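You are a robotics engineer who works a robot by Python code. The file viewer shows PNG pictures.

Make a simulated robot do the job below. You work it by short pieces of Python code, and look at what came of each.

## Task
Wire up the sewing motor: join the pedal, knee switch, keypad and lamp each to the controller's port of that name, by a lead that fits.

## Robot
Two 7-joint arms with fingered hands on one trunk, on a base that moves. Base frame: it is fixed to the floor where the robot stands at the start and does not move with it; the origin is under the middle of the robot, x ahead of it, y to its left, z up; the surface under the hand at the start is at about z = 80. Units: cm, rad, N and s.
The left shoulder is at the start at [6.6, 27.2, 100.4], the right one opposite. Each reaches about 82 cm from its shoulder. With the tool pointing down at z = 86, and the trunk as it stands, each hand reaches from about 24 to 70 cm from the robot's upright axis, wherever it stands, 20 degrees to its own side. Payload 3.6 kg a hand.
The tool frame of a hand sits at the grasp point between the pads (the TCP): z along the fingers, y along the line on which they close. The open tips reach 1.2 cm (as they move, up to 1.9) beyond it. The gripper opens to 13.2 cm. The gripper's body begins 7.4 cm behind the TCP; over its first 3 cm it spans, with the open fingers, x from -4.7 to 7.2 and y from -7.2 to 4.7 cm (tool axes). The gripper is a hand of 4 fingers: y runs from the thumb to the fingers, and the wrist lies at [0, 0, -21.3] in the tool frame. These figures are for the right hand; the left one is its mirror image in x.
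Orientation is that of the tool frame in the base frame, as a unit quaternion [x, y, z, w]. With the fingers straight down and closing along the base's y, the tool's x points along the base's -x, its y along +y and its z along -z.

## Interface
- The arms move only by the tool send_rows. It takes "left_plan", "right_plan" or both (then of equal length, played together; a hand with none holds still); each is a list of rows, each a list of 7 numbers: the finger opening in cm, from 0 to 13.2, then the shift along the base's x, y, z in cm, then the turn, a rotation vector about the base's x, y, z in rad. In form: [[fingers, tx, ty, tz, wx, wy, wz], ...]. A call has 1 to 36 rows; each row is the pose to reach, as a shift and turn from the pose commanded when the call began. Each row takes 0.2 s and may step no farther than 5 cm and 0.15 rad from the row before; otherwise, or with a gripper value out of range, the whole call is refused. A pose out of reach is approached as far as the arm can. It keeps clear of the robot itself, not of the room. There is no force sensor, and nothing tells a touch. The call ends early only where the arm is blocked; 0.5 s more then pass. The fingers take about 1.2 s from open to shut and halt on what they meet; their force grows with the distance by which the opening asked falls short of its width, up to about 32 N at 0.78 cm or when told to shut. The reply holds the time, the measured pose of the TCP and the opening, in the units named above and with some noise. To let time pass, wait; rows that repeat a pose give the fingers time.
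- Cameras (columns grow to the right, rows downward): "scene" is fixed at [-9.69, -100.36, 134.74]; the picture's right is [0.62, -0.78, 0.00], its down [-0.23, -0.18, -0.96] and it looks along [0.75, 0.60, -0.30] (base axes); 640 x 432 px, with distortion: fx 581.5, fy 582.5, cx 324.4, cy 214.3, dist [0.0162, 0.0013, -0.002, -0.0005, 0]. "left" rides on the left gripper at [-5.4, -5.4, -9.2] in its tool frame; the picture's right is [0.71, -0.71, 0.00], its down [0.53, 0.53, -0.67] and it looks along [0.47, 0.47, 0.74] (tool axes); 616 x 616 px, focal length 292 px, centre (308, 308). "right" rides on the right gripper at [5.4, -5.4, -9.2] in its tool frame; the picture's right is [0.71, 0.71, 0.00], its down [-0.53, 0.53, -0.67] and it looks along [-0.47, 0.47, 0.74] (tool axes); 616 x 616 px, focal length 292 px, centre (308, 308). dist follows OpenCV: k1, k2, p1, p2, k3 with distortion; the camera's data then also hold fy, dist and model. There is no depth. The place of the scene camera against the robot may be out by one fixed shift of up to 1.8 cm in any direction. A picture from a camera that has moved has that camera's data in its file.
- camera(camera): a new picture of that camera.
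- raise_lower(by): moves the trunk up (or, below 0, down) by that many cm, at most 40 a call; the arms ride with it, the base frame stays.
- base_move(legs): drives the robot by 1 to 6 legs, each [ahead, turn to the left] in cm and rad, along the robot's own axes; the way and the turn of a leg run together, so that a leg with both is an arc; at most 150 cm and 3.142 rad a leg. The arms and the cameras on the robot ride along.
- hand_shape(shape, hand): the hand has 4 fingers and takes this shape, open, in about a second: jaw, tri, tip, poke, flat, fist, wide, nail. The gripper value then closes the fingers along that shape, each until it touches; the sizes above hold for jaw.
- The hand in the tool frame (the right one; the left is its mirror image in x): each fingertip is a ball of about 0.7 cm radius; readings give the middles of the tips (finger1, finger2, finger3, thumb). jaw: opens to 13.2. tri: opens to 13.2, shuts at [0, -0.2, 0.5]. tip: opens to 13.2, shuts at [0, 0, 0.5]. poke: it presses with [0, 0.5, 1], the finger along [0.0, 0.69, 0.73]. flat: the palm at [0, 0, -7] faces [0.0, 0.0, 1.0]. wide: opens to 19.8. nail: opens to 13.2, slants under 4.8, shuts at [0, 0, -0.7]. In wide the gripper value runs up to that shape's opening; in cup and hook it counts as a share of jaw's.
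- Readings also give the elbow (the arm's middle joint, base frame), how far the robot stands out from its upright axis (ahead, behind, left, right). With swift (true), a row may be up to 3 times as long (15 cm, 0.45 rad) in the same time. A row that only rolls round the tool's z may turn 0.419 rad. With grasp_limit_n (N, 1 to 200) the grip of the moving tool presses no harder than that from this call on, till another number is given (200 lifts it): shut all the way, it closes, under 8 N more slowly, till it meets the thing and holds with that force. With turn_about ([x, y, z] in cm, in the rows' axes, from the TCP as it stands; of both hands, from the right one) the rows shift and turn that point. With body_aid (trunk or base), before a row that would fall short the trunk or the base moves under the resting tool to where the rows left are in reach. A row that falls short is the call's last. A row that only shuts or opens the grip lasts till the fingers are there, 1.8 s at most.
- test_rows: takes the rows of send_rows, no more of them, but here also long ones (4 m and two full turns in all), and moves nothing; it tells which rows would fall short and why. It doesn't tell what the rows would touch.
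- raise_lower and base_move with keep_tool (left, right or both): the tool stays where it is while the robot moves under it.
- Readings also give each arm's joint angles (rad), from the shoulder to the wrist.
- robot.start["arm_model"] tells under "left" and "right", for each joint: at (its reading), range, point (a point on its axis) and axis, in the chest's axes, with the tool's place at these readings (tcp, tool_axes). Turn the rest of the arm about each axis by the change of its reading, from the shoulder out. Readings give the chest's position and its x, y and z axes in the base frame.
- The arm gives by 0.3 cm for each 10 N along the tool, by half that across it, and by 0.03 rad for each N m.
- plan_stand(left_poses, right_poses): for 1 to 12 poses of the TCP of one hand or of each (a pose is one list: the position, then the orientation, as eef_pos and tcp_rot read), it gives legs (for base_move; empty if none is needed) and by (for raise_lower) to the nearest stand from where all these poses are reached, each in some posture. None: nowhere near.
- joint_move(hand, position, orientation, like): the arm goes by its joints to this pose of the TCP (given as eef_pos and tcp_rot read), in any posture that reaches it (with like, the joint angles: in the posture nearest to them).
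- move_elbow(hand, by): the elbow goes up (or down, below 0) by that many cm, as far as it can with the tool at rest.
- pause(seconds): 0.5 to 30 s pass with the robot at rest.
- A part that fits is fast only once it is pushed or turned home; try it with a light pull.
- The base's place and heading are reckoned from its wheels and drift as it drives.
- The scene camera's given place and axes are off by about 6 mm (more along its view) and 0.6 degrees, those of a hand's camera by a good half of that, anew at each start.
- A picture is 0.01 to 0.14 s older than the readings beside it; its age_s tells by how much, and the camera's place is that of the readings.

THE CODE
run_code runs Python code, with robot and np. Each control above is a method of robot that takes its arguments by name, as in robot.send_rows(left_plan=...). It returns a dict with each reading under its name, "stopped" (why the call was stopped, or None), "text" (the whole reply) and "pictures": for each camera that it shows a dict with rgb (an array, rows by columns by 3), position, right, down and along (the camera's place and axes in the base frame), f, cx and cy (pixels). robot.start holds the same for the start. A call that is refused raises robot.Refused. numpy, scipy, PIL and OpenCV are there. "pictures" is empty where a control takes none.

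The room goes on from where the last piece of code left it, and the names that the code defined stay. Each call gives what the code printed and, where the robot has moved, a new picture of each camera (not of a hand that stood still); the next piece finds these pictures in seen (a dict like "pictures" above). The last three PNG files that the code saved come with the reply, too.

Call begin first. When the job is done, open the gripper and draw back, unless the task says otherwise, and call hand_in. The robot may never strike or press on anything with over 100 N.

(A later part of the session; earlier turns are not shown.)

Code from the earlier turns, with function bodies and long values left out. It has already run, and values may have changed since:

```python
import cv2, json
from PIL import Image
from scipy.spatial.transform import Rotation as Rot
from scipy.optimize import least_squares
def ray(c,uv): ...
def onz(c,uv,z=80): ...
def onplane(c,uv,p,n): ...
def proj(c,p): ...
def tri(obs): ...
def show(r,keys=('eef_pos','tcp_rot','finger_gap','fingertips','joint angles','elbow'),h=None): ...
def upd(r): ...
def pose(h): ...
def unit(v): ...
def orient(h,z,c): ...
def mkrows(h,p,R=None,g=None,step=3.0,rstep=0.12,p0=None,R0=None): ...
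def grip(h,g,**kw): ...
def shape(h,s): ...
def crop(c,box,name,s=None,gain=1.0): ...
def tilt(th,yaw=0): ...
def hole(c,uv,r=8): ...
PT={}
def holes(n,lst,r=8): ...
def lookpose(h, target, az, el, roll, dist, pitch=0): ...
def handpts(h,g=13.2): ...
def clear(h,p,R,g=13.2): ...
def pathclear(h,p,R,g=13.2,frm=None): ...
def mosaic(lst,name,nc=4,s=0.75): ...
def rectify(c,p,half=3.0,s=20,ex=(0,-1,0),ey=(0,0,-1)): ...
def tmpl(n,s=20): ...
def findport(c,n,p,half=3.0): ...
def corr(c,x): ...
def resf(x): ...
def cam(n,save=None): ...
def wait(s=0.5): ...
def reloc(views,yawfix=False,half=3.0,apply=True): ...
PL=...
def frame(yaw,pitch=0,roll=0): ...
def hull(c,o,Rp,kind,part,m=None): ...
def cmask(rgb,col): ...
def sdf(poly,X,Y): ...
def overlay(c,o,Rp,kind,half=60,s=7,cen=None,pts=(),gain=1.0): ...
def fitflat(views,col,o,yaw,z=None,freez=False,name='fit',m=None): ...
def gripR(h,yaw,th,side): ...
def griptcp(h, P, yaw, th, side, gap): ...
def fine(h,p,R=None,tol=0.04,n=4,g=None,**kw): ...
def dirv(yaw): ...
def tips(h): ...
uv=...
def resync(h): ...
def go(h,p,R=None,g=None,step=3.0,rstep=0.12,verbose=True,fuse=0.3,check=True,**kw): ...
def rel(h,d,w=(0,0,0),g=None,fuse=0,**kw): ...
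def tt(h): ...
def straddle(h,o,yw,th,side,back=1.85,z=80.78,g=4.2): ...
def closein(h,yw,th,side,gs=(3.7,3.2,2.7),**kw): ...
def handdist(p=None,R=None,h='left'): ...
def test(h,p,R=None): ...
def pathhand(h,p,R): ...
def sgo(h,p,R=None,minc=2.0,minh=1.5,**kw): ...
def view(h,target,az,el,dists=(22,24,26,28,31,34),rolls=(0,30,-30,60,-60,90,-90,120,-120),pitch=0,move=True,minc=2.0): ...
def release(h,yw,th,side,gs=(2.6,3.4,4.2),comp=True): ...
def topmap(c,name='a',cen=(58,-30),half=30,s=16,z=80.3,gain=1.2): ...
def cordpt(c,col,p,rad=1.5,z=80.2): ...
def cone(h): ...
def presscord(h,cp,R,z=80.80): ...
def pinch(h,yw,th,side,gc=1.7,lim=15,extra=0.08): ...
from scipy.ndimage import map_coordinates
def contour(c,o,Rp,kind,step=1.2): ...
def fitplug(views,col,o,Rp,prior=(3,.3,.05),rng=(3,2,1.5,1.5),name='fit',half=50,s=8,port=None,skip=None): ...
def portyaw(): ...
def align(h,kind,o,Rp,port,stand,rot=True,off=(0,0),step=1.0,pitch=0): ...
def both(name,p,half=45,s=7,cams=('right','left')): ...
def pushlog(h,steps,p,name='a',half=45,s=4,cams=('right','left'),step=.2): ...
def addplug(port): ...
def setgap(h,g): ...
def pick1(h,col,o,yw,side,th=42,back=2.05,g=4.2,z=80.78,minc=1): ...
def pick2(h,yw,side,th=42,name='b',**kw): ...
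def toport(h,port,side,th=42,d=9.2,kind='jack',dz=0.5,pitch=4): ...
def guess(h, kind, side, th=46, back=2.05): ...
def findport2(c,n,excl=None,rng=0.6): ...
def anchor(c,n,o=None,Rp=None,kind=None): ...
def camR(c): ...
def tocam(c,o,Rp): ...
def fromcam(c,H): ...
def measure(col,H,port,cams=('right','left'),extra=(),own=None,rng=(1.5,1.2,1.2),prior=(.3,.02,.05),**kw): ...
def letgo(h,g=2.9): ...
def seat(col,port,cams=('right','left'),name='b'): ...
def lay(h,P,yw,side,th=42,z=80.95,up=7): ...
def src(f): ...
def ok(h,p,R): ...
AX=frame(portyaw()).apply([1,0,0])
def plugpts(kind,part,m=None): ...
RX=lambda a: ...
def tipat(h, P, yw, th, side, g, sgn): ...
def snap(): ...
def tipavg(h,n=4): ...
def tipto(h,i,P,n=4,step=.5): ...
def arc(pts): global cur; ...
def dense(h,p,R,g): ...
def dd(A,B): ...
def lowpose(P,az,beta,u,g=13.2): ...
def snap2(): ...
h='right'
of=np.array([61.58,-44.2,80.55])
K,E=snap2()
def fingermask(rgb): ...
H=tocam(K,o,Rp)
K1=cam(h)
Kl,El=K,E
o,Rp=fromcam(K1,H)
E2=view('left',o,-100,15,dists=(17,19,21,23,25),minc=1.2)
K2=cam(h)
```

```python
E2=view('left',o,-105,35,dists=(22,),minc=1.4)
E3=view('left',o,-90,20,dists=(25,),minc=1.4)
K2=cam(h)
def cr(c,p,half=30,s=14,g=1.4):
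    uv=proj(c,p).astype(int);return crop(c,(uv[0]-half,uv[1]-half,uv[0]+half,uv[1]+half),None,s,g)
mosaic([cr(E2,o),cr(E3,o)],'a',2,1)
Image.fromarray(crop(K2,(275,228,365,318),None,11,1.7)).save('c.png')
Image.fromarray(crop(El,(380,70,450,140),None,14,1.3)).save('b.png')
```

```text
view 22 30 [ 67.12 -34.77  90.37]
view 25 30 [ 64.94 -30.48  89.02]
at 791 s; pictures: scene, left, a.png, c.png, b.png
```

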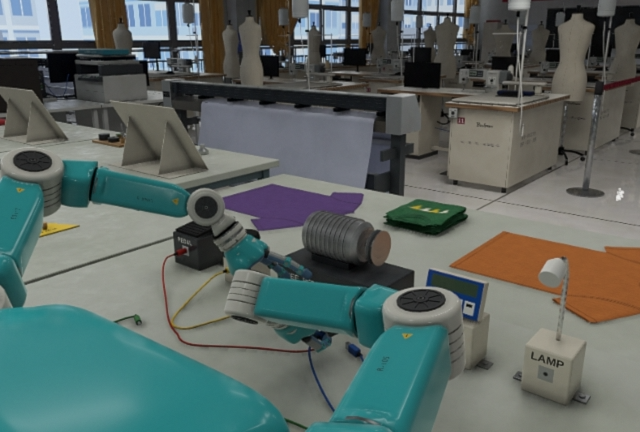

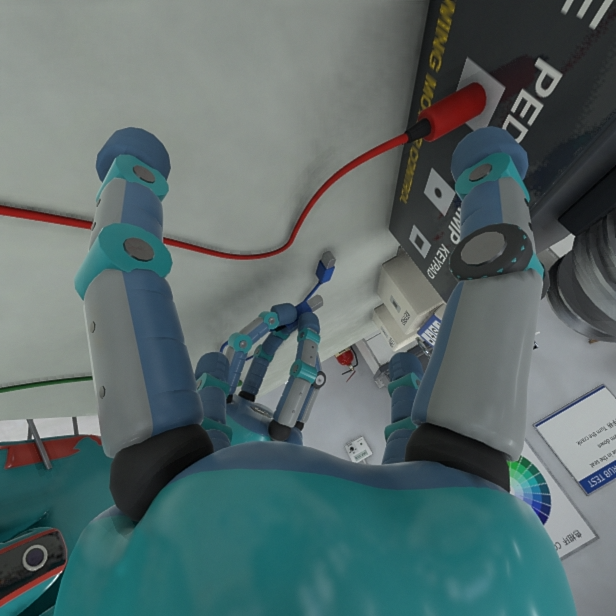

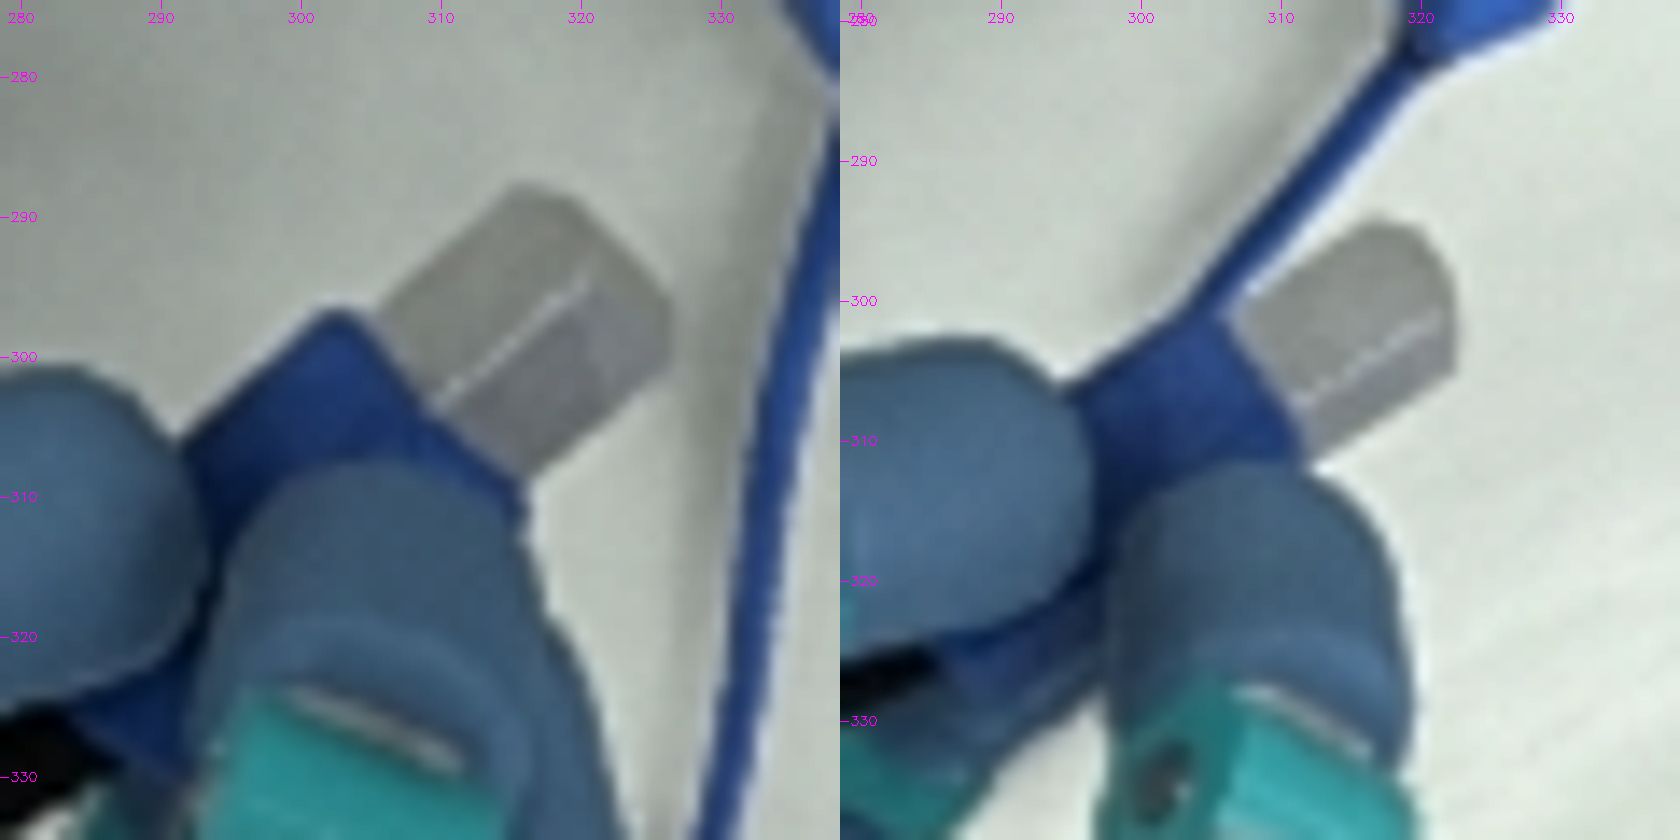

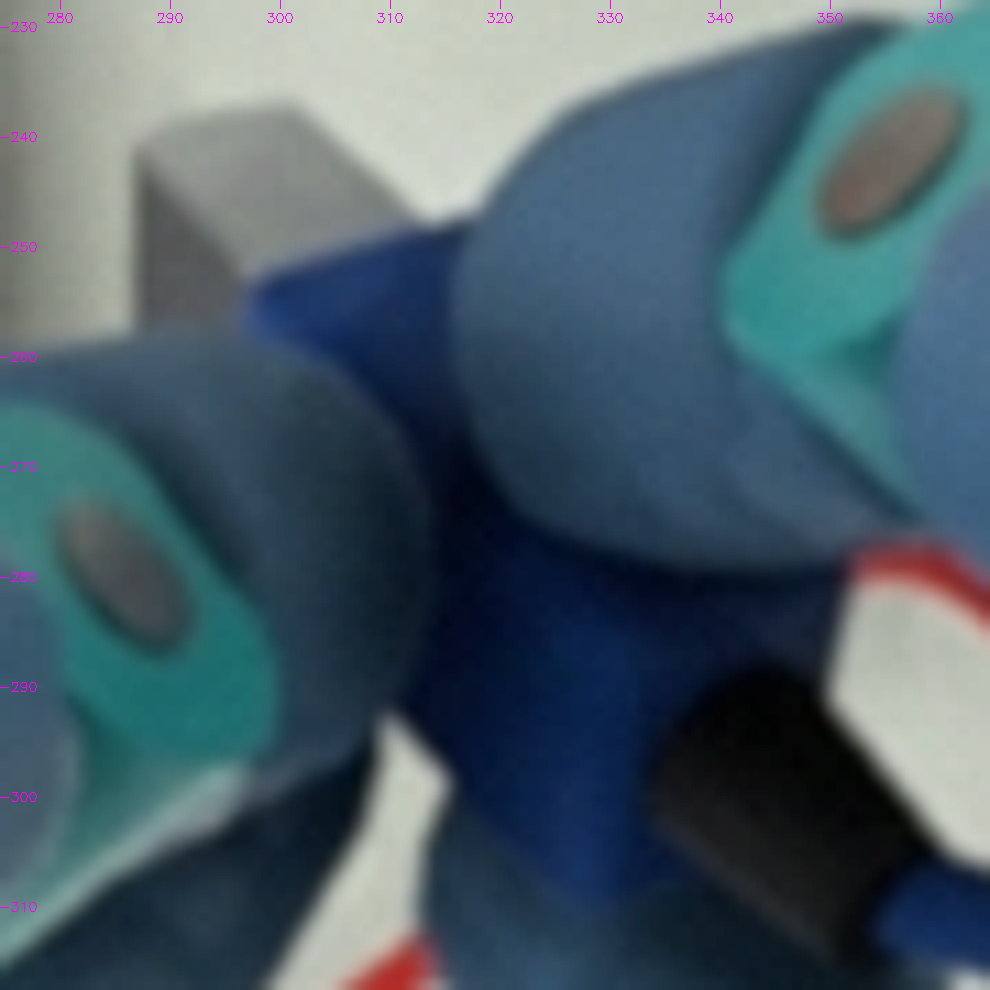

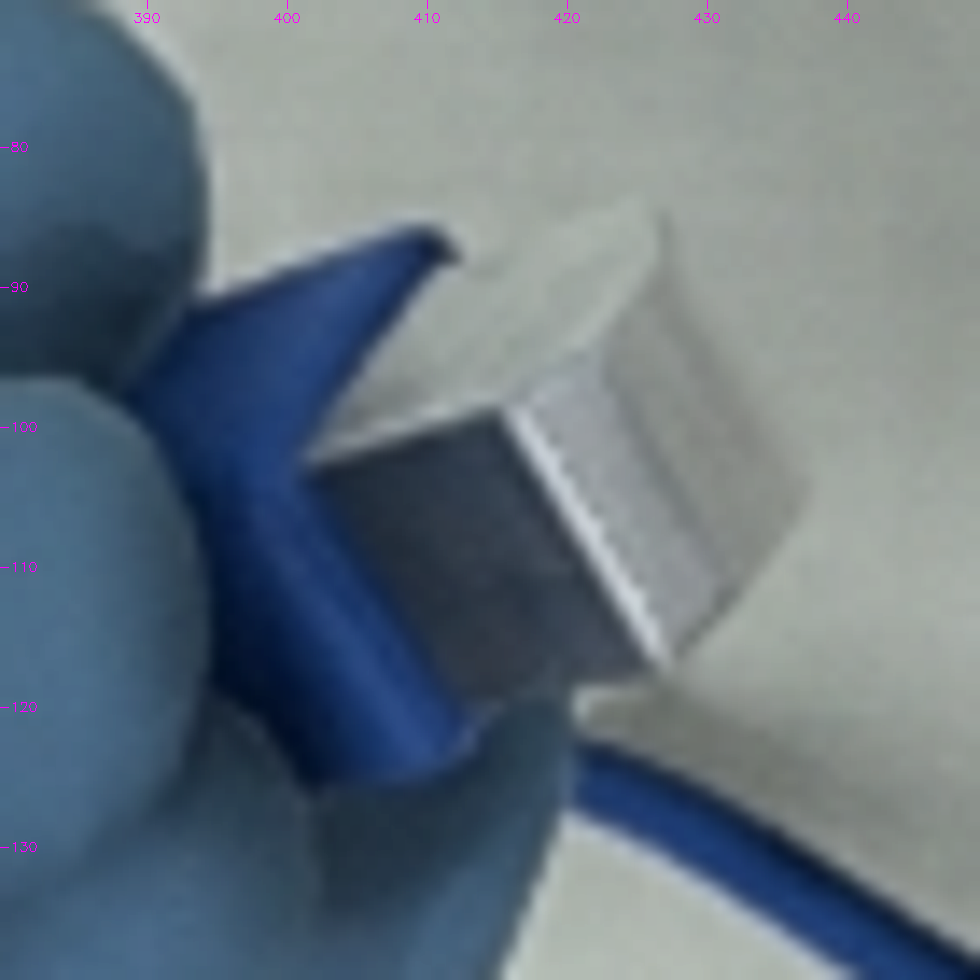

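```python
PL['rj']=dict(L=2.42,w=.7,h=.55,pl=1.33,pw=.58,ph=.4,ch=.2,cl=.2,e=.07)
_pp2=plugpts
def plugpts(kind,part,m=None):
    m=m or PL[kind]
    if kind=='rj' and part=='pin':
        return np.array([[x,y*m['pw'],z*(m['ph']-d)] for x,d in ((0,0),(m['pl']-m['cl'],0),(m['pl'],m['ch'])) for y in (-1,1) for z in (-1,1)])
    return _pp2(kind,part,m)
def rjverts(m): return np.vstack([plugpts('rj','body',m),plugpts('rj','pin',m)])
def hitbox(c0,P,lo,hi):
    d=c0-P;t0=(lo-P)/d;t1=(hi-P)/d;a=np.minimum(t0,t1).max();b=np.maximum(t0,t1).min();return b>max(a,0)+1e-4
def rjedges(c,o,Rp,m):
    Vv=rjverts(m);uv=proj(c,o+Rp.apply(Vv));c0=Rp.inv().apply(c['position']-o);E=[]
    for part,idx in (('body',np.arange(24)),('pin',np.arange(24,36))):
        hh=idx[cv2.convexHull(uv[idx].astype(np.float32),returnPoints=False)[:,0]]
        E+=[(a,b,part) for a,b in zip(hh,np.roll(hh,-1))]
    iv=lambda x,y,z:24+x*4+(y>0)*2+(z>0)
    sy=1 if c0[1]>0 else -1;sz=1 if c0[2]>0 else -1
    if abs(c0[1])>m['pw']+1 and abs(c0[2])>m['ph']+1: E.append((iv(0,sy,sz),iv(1,sy,sz),'int'))
    if c0[0]>1:
        E+=[(iv(0,sy,-1),iv(0,sy,1),'root'),(iv(0,-1,sz),iv(0,1,sz),'root')]
    out=[]
    for a,b,part in E:
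        e=uv[b]-uv[a];L=np.hypot(*e)
        if L<2.5: continue
        n=np.array([e[1],-e[0]])/L;k=int(L/1.2)
        if np.dot(n,uv[a]-uv[:24].mean(0) if part=='body' else uv[a]-uv[24:].mean(0))<0: n=-n
        for t in (np.arange(k)+.5)/k:
            if min(t,1-t)*L<.9: continue
            P=Vv[a]+(Vv[b]-Vv[a])*t
            if part=='body' and hitbox(c0,P,np.array([.01,-m['pw']-.05,-m['ph']-.05]),np.array([m['pl'],m['pw']+.05,m['ph']+.05])): continue
            if part=='body' and P[0]<-m['L']+.15 and abs(P[1])<.5 and abs(P[2])<.6 and hitbox(c0,P,np.array([-m['L']-1,-.4,-.4]),np.array([-m['L'],.4,.4])): continue
            if part in('pin','int') and (P[0]<.08 or hitbox(c0,P,np.array([-m['L'],-m['w']-.03,-m['h']-.03]),np.array([0.03,m['w']+.03,m['h']+.03]))): continue
            out.append((a,b,part,uv[a]+e*t,n))
    return out
def rjfit(views,o,Rp,rng=(3,2,1.5,1.2),prior=(1,.3,.3),shift=None,shape=(),name='a',half=32,s=12,port=None,verbose=True):
    # shift: per-view sigma of a free camera translation (0: none)
    m=dict(PL['rj']);o=np.array(o,float);o0=o.copy();R0=Rp;views=[dict(v) for v in views];nv=len(views)
    shift=shift or [0]*nv;sv=[i for i in range(nv) if shift[i]>0];S=np.zeros((nv,3));pos0=[v['position'].copy() for v in views]
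    G=[(cv2.GaussianBlur(c['rgb'].astype(np.float32),(0,0),.5),cv2.morphologyEx(fingermask(c['rgb']).astype(np.uint8),cv2.MORPH_OPEN,np.ones((5,5),np.uint8)).astype(np.float32),cmask(c['rgb'],'blue'),c['rgb'].max(2).astype(np.float32)) for c in views]
    at=lambda I,p:map_coordinates(I,[[p[1]],[p[0]]],order=1)[0]
    for rg in rng:
        D=[]
        for c,(I,FM,CM,BR) in zip(views,G):
            ts=np.arange(-rg-.5,rg+.51,.25);d=[]
            for a,b,part,x,n in rjedges(c,o,Rp,m):
                pts=x+ts[:,None]*n
                prof=np.stack([map_coordinates(I[...,k],[pts[:,1],pts[:,0]],order=1) for k in range(3)],1)
                gr=np.linalg.norm(prof[4:]-prof[:-4],axis=1);tc=ts[2:-2];i=(gr*np.exp(-(tc/(rg*1.3))**2/2)).argmax()
                lo,hi=max(0,i-3),min(len(gr),i+4);i=lo+gr[lo:hi].argmax()
                if i in(0,len(gr)-1) or gr[i]<6: continue
                q=.5*(gr[i-1]-gr[i+1])/min(-1e-6,gr[i-1]-2*gr[i]+gr[i+1]);y=x+n*(tc[i]+np.clip(q,-1,1)*.25)
                ins=y-n*2;outs=y+n*2
                if part=='body':
                    if at(CM,ins)<.6 or at(CM,outs)>.35 or at(FM,outs)>.4 or at(BR,outs)<35: continue
                elif part=='root':
                    if at(CM,outs)<.5 or at(CM,ins)>.5: continue
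                elif max(at(FM,ins),at(FM,outs))>.4 or at(CM,ins)>.4: continue
                d.append((a,b,y[0],y[1],min(1,gr[i]/18)*(.5 if part=='int' else 1)))
            D.append(np.array(d).reshape(-1,5))
        def un(v):
            mm=dict(m)
            for k,q in zip(shape,v[6+3*len(sv):]): mm[k]=m[k]+q
            SS=S.copy()
            for j,i in enumerate(sv): SS[i]+=v[6+3*j:9+3*j]
            return o+v[:3],Rp*Rot.from_rotvec(v[3:6]),SS,mm
        def rf(v):
            oo,RR,SS,mm=un(v);P=oo+RR.apply(rjverts(mm));r=[]
            for i,(c,d) in enumerate(zip(views,D)):
                if not len(d): continue
                uv=proj(c,P-(SS[i]-S[i]));A=uv[d[:,0].astype(int)];B=uv[d[:,1].astype(int)];e=B-A
                r.append(((d[:,2]-A[:,0])*e[:,1]-(d[:,3]-A[:,1])*e[:,0])/np.hypot(*e.T)*d[:,4])
            w=(R0.inv()*RR).as_rotvec()
            return np.concatenate(r+[(oo-o0)/prior[0],w[1:]/prior[1],w[:1]/prior[2]]+[SS[i]/shift[i] for i in sv]+[[(mm[k]-PL['rj'][k])/.05 for k in shape]])
        N=6+3*len(sv)+len(shape)
        so=least_squares(rf,np.zeros(N),loss='soft_l1',f_scale=.4,jac=lambda v:np.array([(rf(v+e*.002)-rf(v-e*.002))/.004 for e in np.eye(N)]).T,max_nfev=25)
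        o,Rp,S,m=un(so.x)
        for i in range(nv): views[i]['position']=pos0[i]+S[i]
    a=Rp.apply([1,0,0]);tip=o+a*m['pl'];eu=Rp.as_euler('ZYX',degrees=True)
    sd=np.sqrt(np.diag(np.linalg.inv(so.jac.T@so.jac)))*.7
    print('front',o,'yaw %.1f pitch %.1f roll %.1f'%(eu[0],-eu[1],eu[2]),'rms %.2f'%so.fun[:sum(map(len,D))].std(),[len(d) for d in D],'sd',sd[:3].round(2),np.degrees(sd[3:6]).round(1))
    if sv: print('shifts',S.round(2).tolist())
    if shape: print({k:round(m[k],3) for k in shape})
    if port: ax=frame(portyaw()).inv();print('port frame: tip',ax.apply(tip-PT[port]),'front',ax.apply(o-PT[port]))
    if name:
        ims=[]
        for c,d in zip(views,D):
            cen=proj(c,o-a*.2);x0,y0=int(cen[0]-half),int(cen[1]-half);hf=half
            if np.linalg.norm(c['position']-o)<15: hf=half*3//2;x0,y0=int(cen[0]-hf),int(cen[1]-hf)
            ss=s*half//hf;im=crop(c,(x0,y0,x0+2*hf,y0+2*hf),None,ss,1.4)
            for _,_,_,x,_ in rjedges(c,o,Rp,m): cv2.circle(im,(int((x[0]-x0+.5)*ss),int((x[1]-y0+.5)*ss)),1,(0,255,255),-1)
            for q in d: cv2.circle(im,(int((q[2]-x0+.5)*ss),int((q[3]-y0+.5)*ss)),2,(255,0,0),-1)
            if port: q=(proj(c,PT[port])-[x0,y0]+.5)*ss;cv2.drawMarker(im,(int(q[0]),int(q[1])),(255,120,0),cv2.MARKER_CROSS,14,1)
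            ims.append(im)
        mosaic(ims,name,2,1)
    rjfit.m=m;rjfit.views=views
    return o,Rp
def carry(c,Kold,Knew):
    # the view c, as if it had moved with the holding hand's camera from Kold to Knew
    T=camR(Knew)*camR(Kold).inv();d=dict(c)
    d['position']=Knew['position']+T.apply(c['position']-Kold['position'])
    for k in ('right','down','along'): d[k]=T.apply(c[k])
    return d
Ec=carry(El,Kl,K2)
m=PL['rj'];xf=m['pl']-m['cl']
obs=[(K2,[xf,-m['pw'],m['ph']],(286.8,241.1)),(K2,[xf,-m['pw'],-m['ph']],(301.1,236.8)),(K2,[-m['L']+.03,.67,.52],(328.1,310.2)),
 (Ec,[xf,m['pw'],m['ph']],(415.4,98.6)),(Ec,[xf,-m['pw'],m['ph']],(426.6,117.5)),(Ec,[0,m['pw'],m['ph']],(401.1,102.7)),(Ec,[xf,m['pw'],-m['ph']],(425.2,83.6)),
 (E3,[xf,m['pw'],-m['ph']],(316.5,293.8)),(E3,[xf,-m['pw'],m['ph']],(322,304.8)),(E2,[xf,m['pw'],-m['ph']],(315,287.3))]
o,Rp=fromcam(K2,H)
s_=least_squares(lambda v:np.concatenate([proj(c,o+v[:3]+(Rp*Rot.from_rotvec(v[3:])).apply(P))-uv for c,P,uv in obs]),np.zeros(6))
o=o+s_.x[:3];Rp=Rp*Rot.from_rotvec(s_.x[3:]);print(o,Rp.as_euler('ZYX',degrees=True),s_.fun.round(1))
o,Rp=rjfit([K2,Ec,E2,E3],o,Rp,shift=[0,.2,.2,.2],shape=('L','w','h','pl','pw','ph','cl','ch'),rng=(4,3,2,1.5,1.2))
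```

```text
[ 64.77 -42.8   84.59] [-5.65  1.5   3.47] [ 0.1 -0.3  0.3  0.  -0.4 -0.7 -0.5  0.1 -0.1 -0.  -0.8 -0.7  0.4  0.3  0.3  0.2 -0.3  0.9 -0.4 -0.9]
front [ 64.71 -42.83  84.65] yaw -3.5 pitch -3.5 roll 2.6 rms 0.24 [60, 68, 54, 41] sd [0.08 0.05 0.05] [1.  0.5 0.7]
shifts [[0.0, 0.0, 0.0], [-0.06, 0.0, 0.01], [-0.08, 0.19, -0.02], [-0.09, 0.01, 0.02]]
{'L': np.float64(2.449), 'w': np.float64(0.737), 'h': np.float64(0.533), 'pl': np.float64(1.305), 'pw': np.float64(0.573), 'ph': np.float64(0.414), 'cl': np.float64(0.22), 'ch': np.float64(0.2)}
at 791 s; pictures: a.png
```

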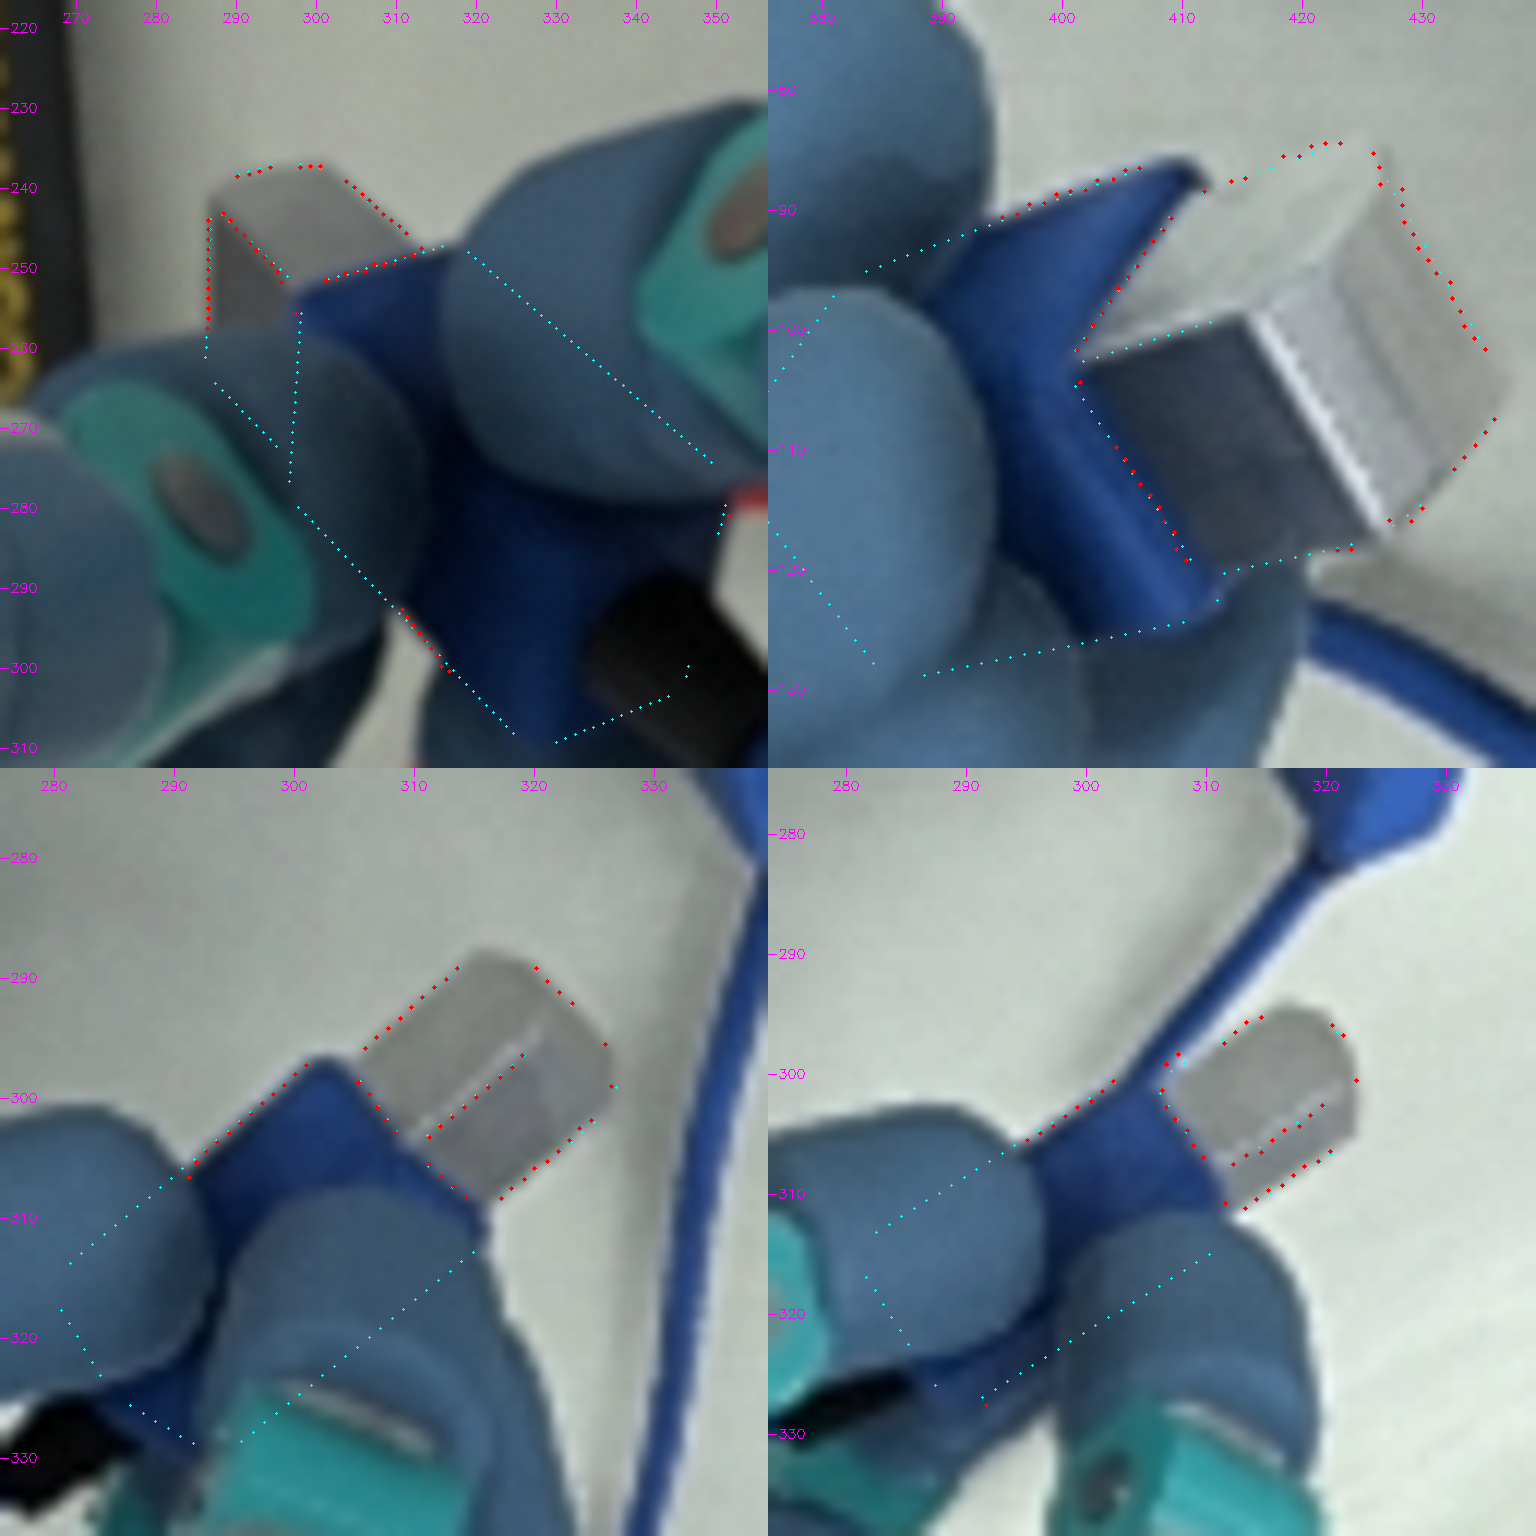

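```python
PL['rj'].update({k:float(v) for k,v in rjfit.m.items()})
H=tocam(K2,o,Rp);Kref=K2
Ka=anchor(K2,'cKEY');o,Rp=fromcam(Ka,H)
E1=view('left',PT['cKEY']-AX*2.5,-62,18,dists=(24,26,28,31),minc=1.5)
o,Rp=align(h,'rj',o,Rp,'cKEY',4)
o,Rp=align(h,'rj',o,Rp,'cKEY',0.9)
def rjmeasure(H,port,cams=('right','left'),own=None,prior=(.3,.015,.015),**kw):
    cs=[cam(n) for n in cams];o,Rp=fromcam(cs[0],H)
    vs=[anchor(cs[0],port,o,Rp,'rj')];o,Rp=fromcam(vs[0],H)
    vs+=[anchor(c,port,o,Rp,'rj') for c in cs[1:]]
    print('\nown camera alone: tip',frame(portyaw()).inv().apply(o+Rp.apply([PL['rj']['pl'],0,0])-PT[port]),Rp.as_euler('ZYX',degrees=True))
    o,Rp=rjfit(vs,o,Rp,port=port,prior=prior,rng=(2,1.5,1.2,1.2),**kw)
    return o,Rp,vs
o,Rp,vs=rjmeasure(H,'cKEY',half=36,s=12)
```

```text
anchor right 0.97 [ 0.01 -0.02 -0.01]; view 28 30 [ 66.48 -29.17  89.04]
right at [ 69.01 -42.85  85.61] err [-0.12 -0.07 -0.11] rot err 0.008 gap 0.78 j [ 1.79  0.22 -1.43  1.36  0.64 -1.43 -0.76]
right at [ 72.27 -42.94  85.58] err [ 0.04 -0.13 -0.14] rot err 0.006 gap 0.78 j [ 1.78  0.19 -1.43  1.22  0.65 -1.34 -0.83]
anchor right 0.93 [ 0.02 -0.01  0.03]; anchor left 0.96 [-0.   -0.01  0.01]; 
own camera alone: tip [-0.95 -0.06  0.03] [-0.94 -0.33 -0.09]
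front [ 73.88 -42.83  84.38] yaw -0.7 pitch 0.3 roll -0.2 rms 0.25 [36, 20] sd [0.03 0.02 0.02] [0.6 0.6 0.8]
port frame: tip [-0.83  0.02 -0.04] front [-2.13  0.02 -0.04]
at 795 s; pictures: scene, right, left, a.png
```

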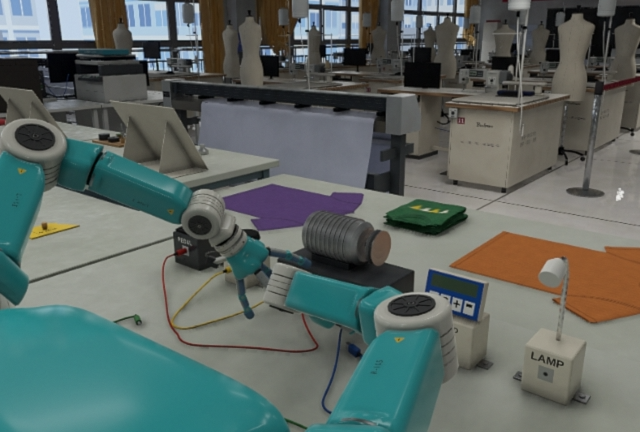

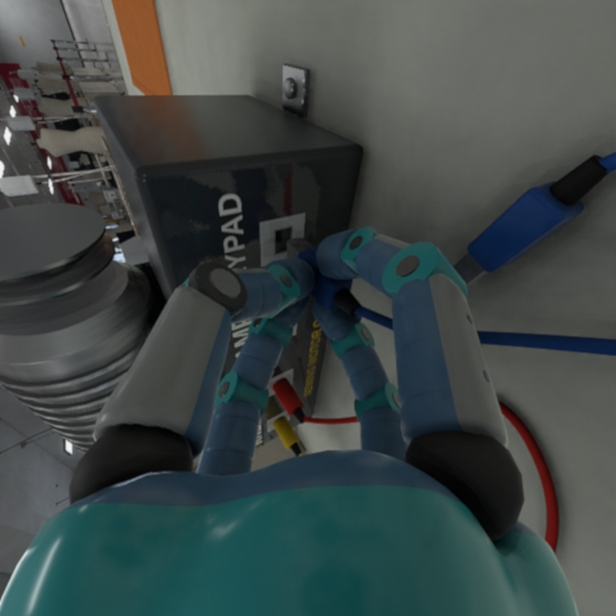

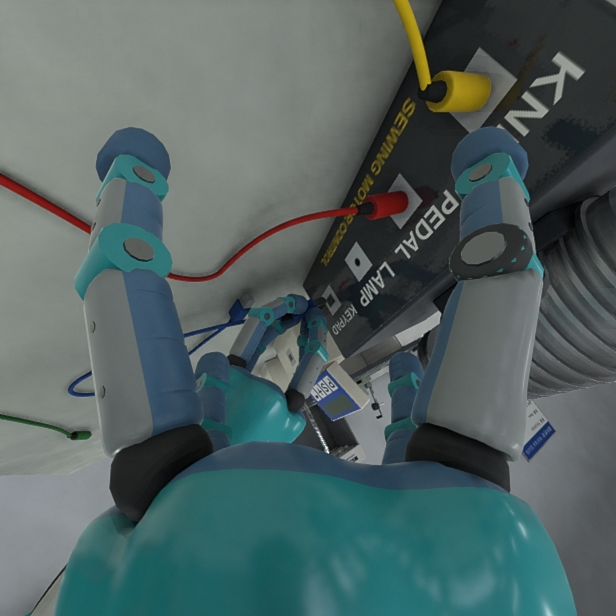

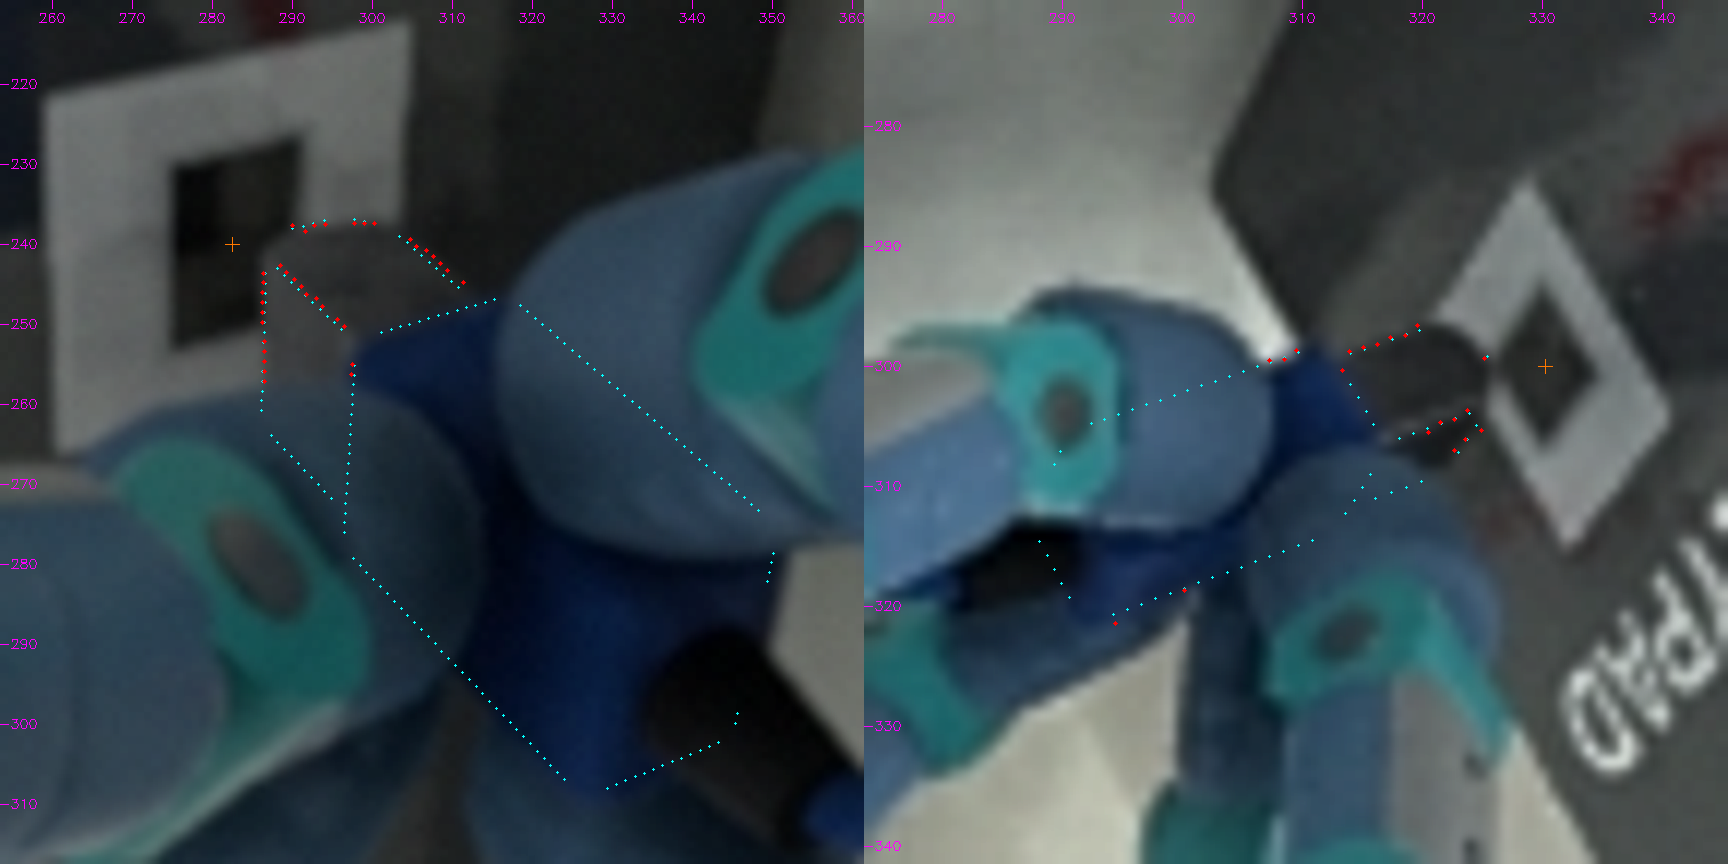

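```python
H=tocam(vs[0],o,Rp)
o,Rp=align(h,'rj',o,Rp,'cKEY',0.15,rot=False)
o,Rp,vs=rjmeasure(H,'cKEY',half=36,s=12,name='b')
pushlog(h,[.25,.25,.3],PT['cKEY']-AX*.7,half=36,s=6)
```

```text
right at [ 72.94 -42.87  85.66] err [ 0.03 -0.04 -0.1 ] rot err 0.005 gap 0.78 j [ 1.78  0.18 -1.43  1.19  0.65 -1.32 -0.85]
anchor right 0.94 [-0.05  0.02 -0.06]; anchor left 0.94 [-0.01 -0.01 -0.  ]; 
own camera alone: tip [-0.1  -0.07  0.04] [-0.82 -0.4  -0.19]
front [ 74.65 -42.91  84.44] yaw -3.0 pitch 0.1 roll -0.5 rms 0.30 [37, 16] sd [0.04 0.03 0.02] [0.9 0.7 1.4]
port frame: tip [-0.06 -0.11  0.02] front [-1.36 -0.05  0.02]
d 0.25 err [-0.   -0.01 -0.15] rot [-0.2  -0.46 -0.5 ] [ 1.74  0.    0.45  0.02  1.52  0.44 -0.63  0.07  0.56 -0.02 -0.44  0.33]
d 0.25 err [-0.18  0.   -0.15] rot [-0.2  -0.46 -0.5 ] [ 1.74  0.    0.45  0.02  1.52  0.44 -0.63  0.07  0.56 -0.02 -0.44  0.33]
d 0.3 err [-0.13  0.02 -0.09] rot [-0.49  0.02 -0.33] [ 1.74  0.    0.45  0.02  1.52  0.44 -0.63  0.07  0.56 -0.06 -0.29  0.37]
at 800 s; pictures: scene, right, b.png, a.png
```

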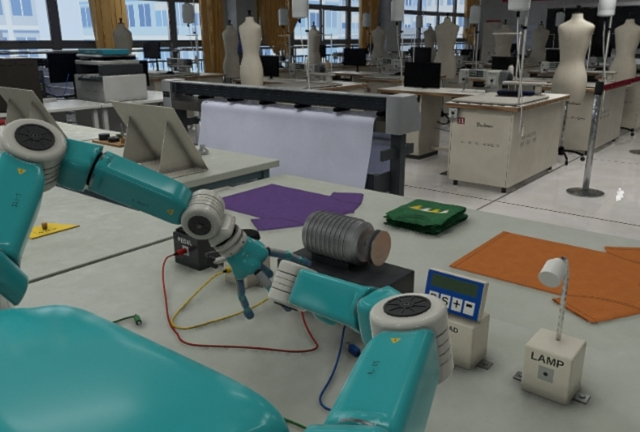

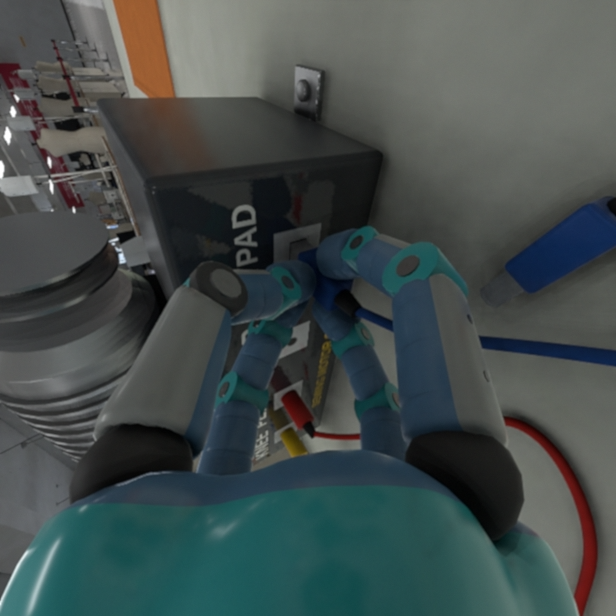

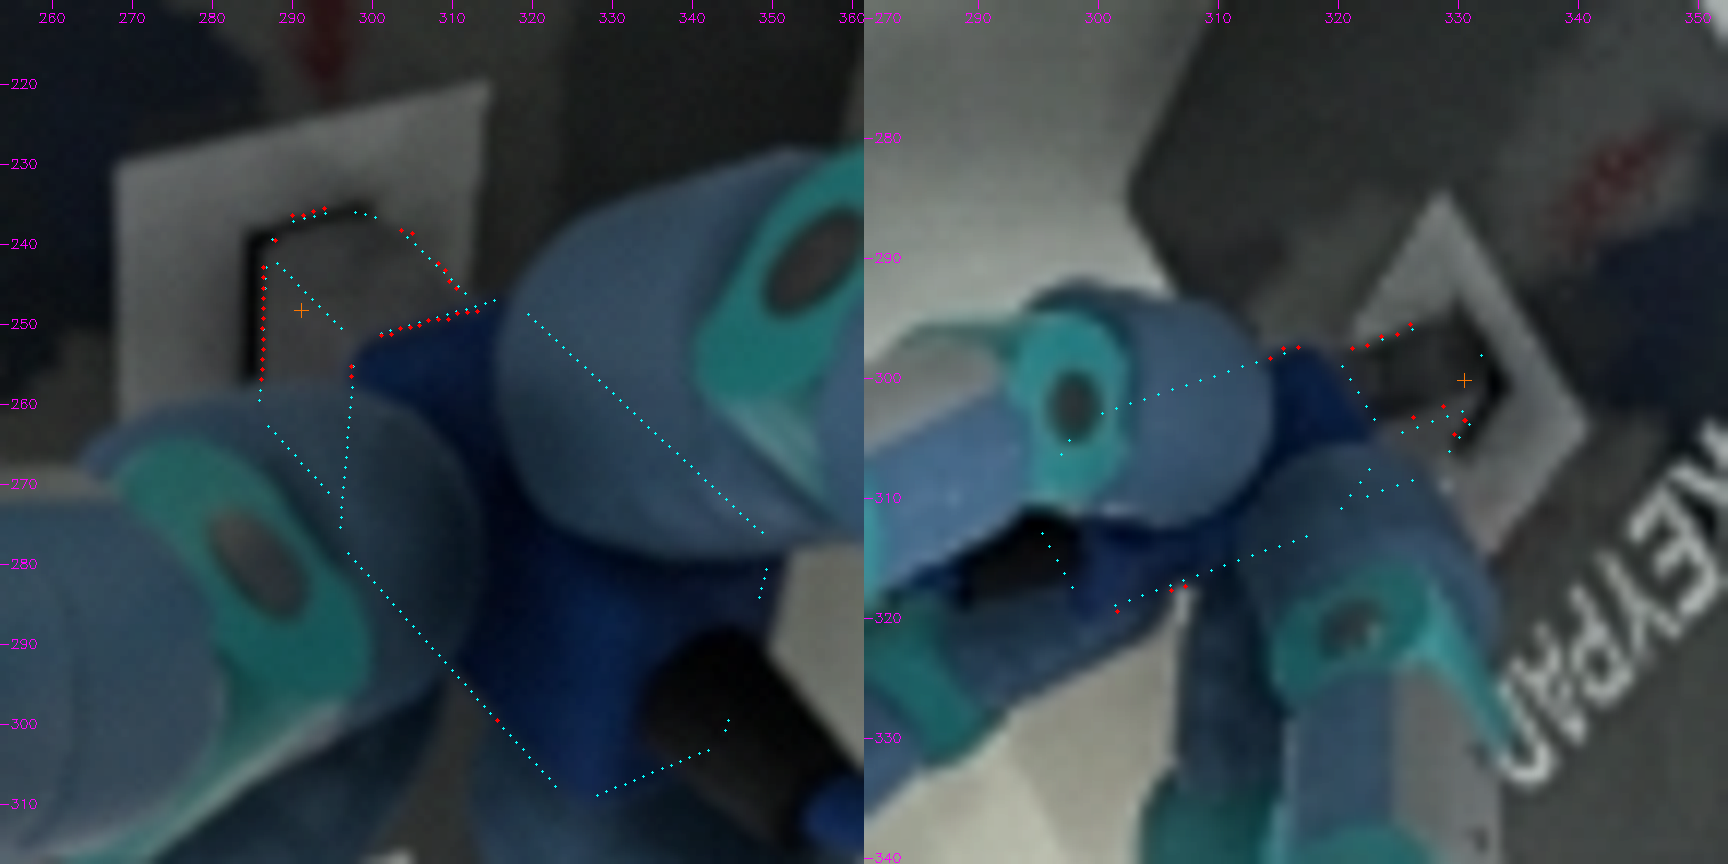

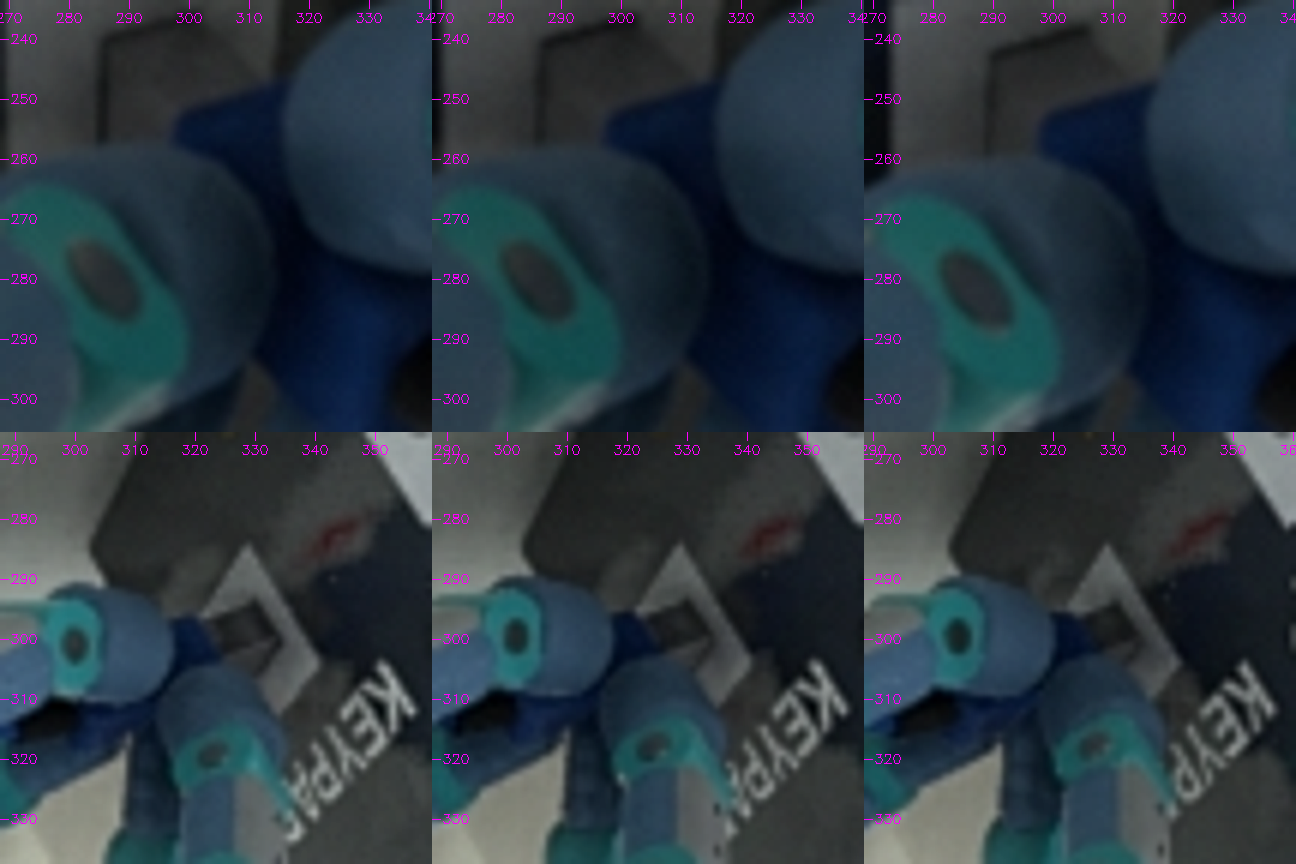

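```python
pushlog(h,[.3,.25,.25,.2],PT['cKEY']-AX*.7,half=36,s=6)
```

```text
d 0.3 err [-0.29  0.1  -0.18] rot [-0.32 -0.45 -0.66] [ 1.74  0.    0.45  0.02  1.52  0.44 -0.63  0.07  0.56 -0.06 -0.29  0.37]
d 0.25 err [-0.33  0.05 -0.05] rot [-0.4  -0.02 -0.49] [ 1.74  0.    0.45  0.02  1.52  0.44 -0.63  0.07  0.56 -0.06 -0.29  0.37]
d 0.25 err [-0.51  0.05 -0.08] rot [-0.33  0.1  -0.25] [ 1.74  0.    0.45  0.02  1.52  0.44 -0.63  0.07  0.56 -0.06 -0.29  0.37]
d 0.2 err [-0.41  0.15  0.02] rot [-0.33  0.1  -0.25] [ 1.74  0.    0.45  0.02  1.52  0.44 -0.63  0.07  0.56 -0.06 -0.29  0.37]
at 805 s; pictures: scene, right, a.png
```

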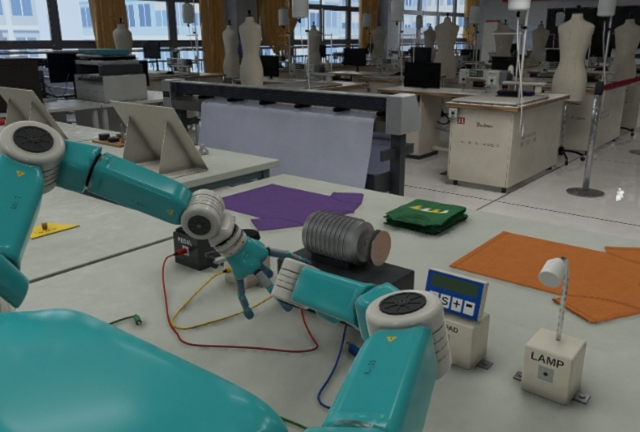

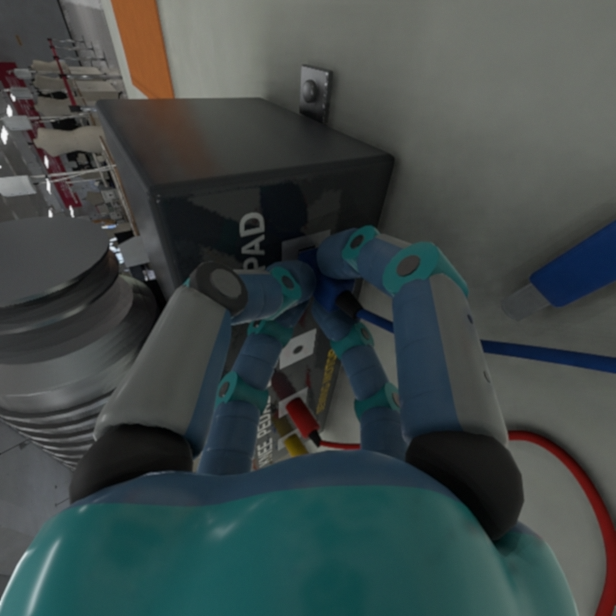

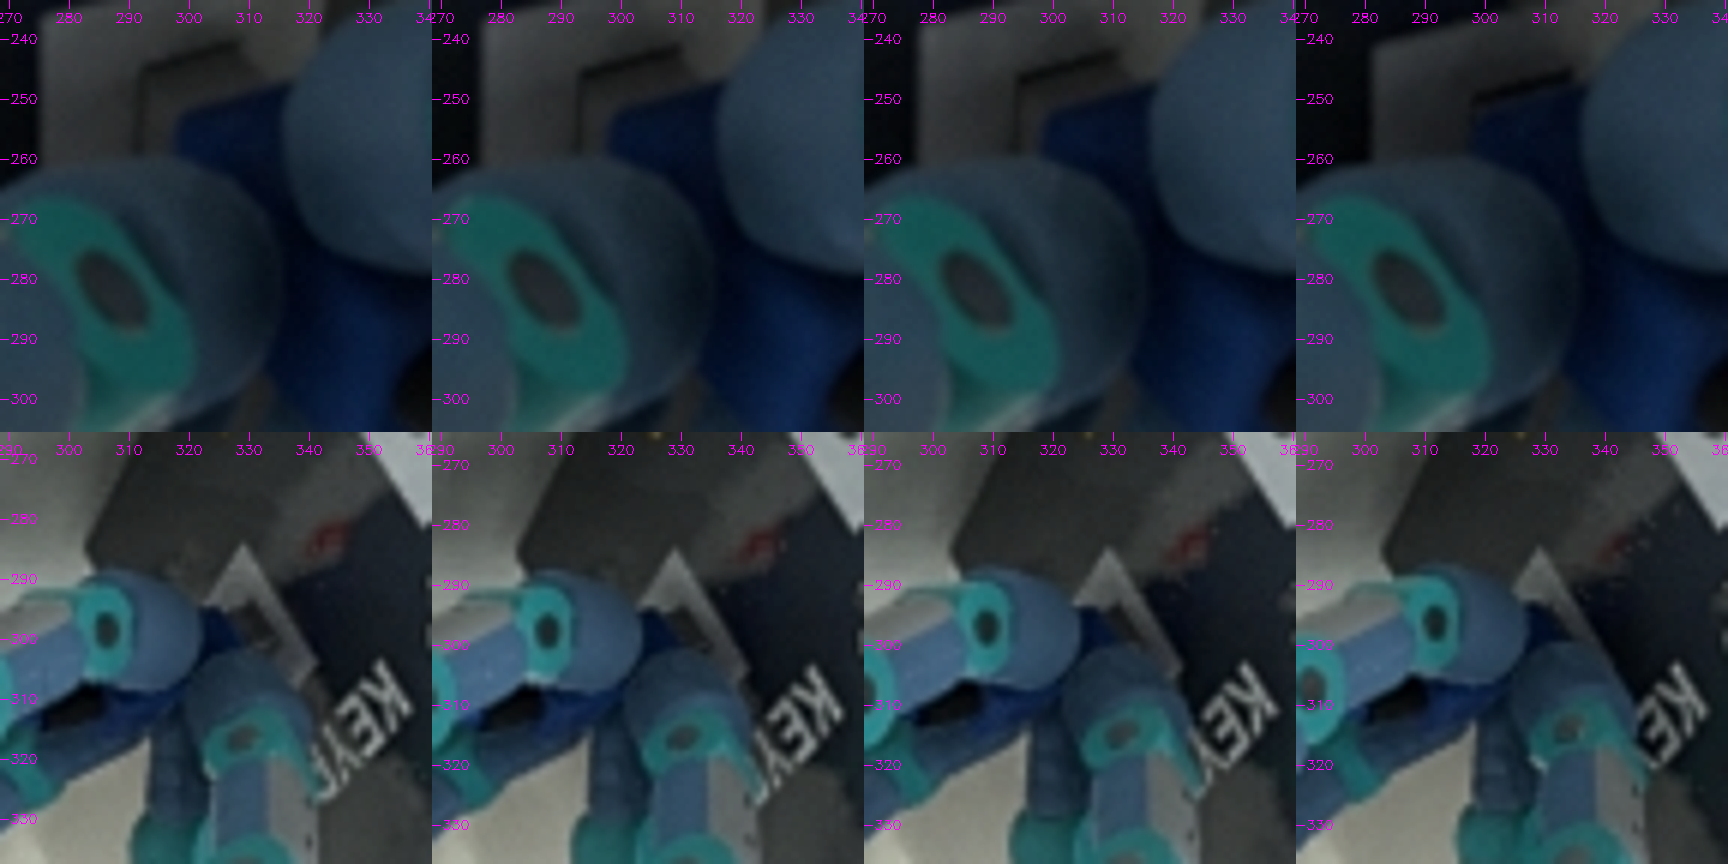

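```python
pushlog(h,[0,.2,.2],PT['cKEY']-AX*.7,half=36,s=6)
```

```text
d 0 err [-0.41  0.15  0.02] rot [-0.33  0.1  -0.25] [ 1.74  0.    0.45  0.02  1.52  0.44 -0.63  0.07  0.56 -0.06 -0.29  0.37]
d 0.2 err [-0.52  0.34 -0.03] rot [-0.51  0.39 -0.64] [ 1.74  0.    0.45  0.02  1.52  0.44 -0.63  0.07  0.56 -0.06 -0.29  0.37]
d 0.2 err [-0.55  0.28 -0.07] rot [-0.44  0.77 -0.19] [ 1.74  0.    0.45  0.02  1.52  0.44 -0.63  0.07  0.56 -0.06 -0.29  0.37]
at 809 s; pictures: scene, a.png
```

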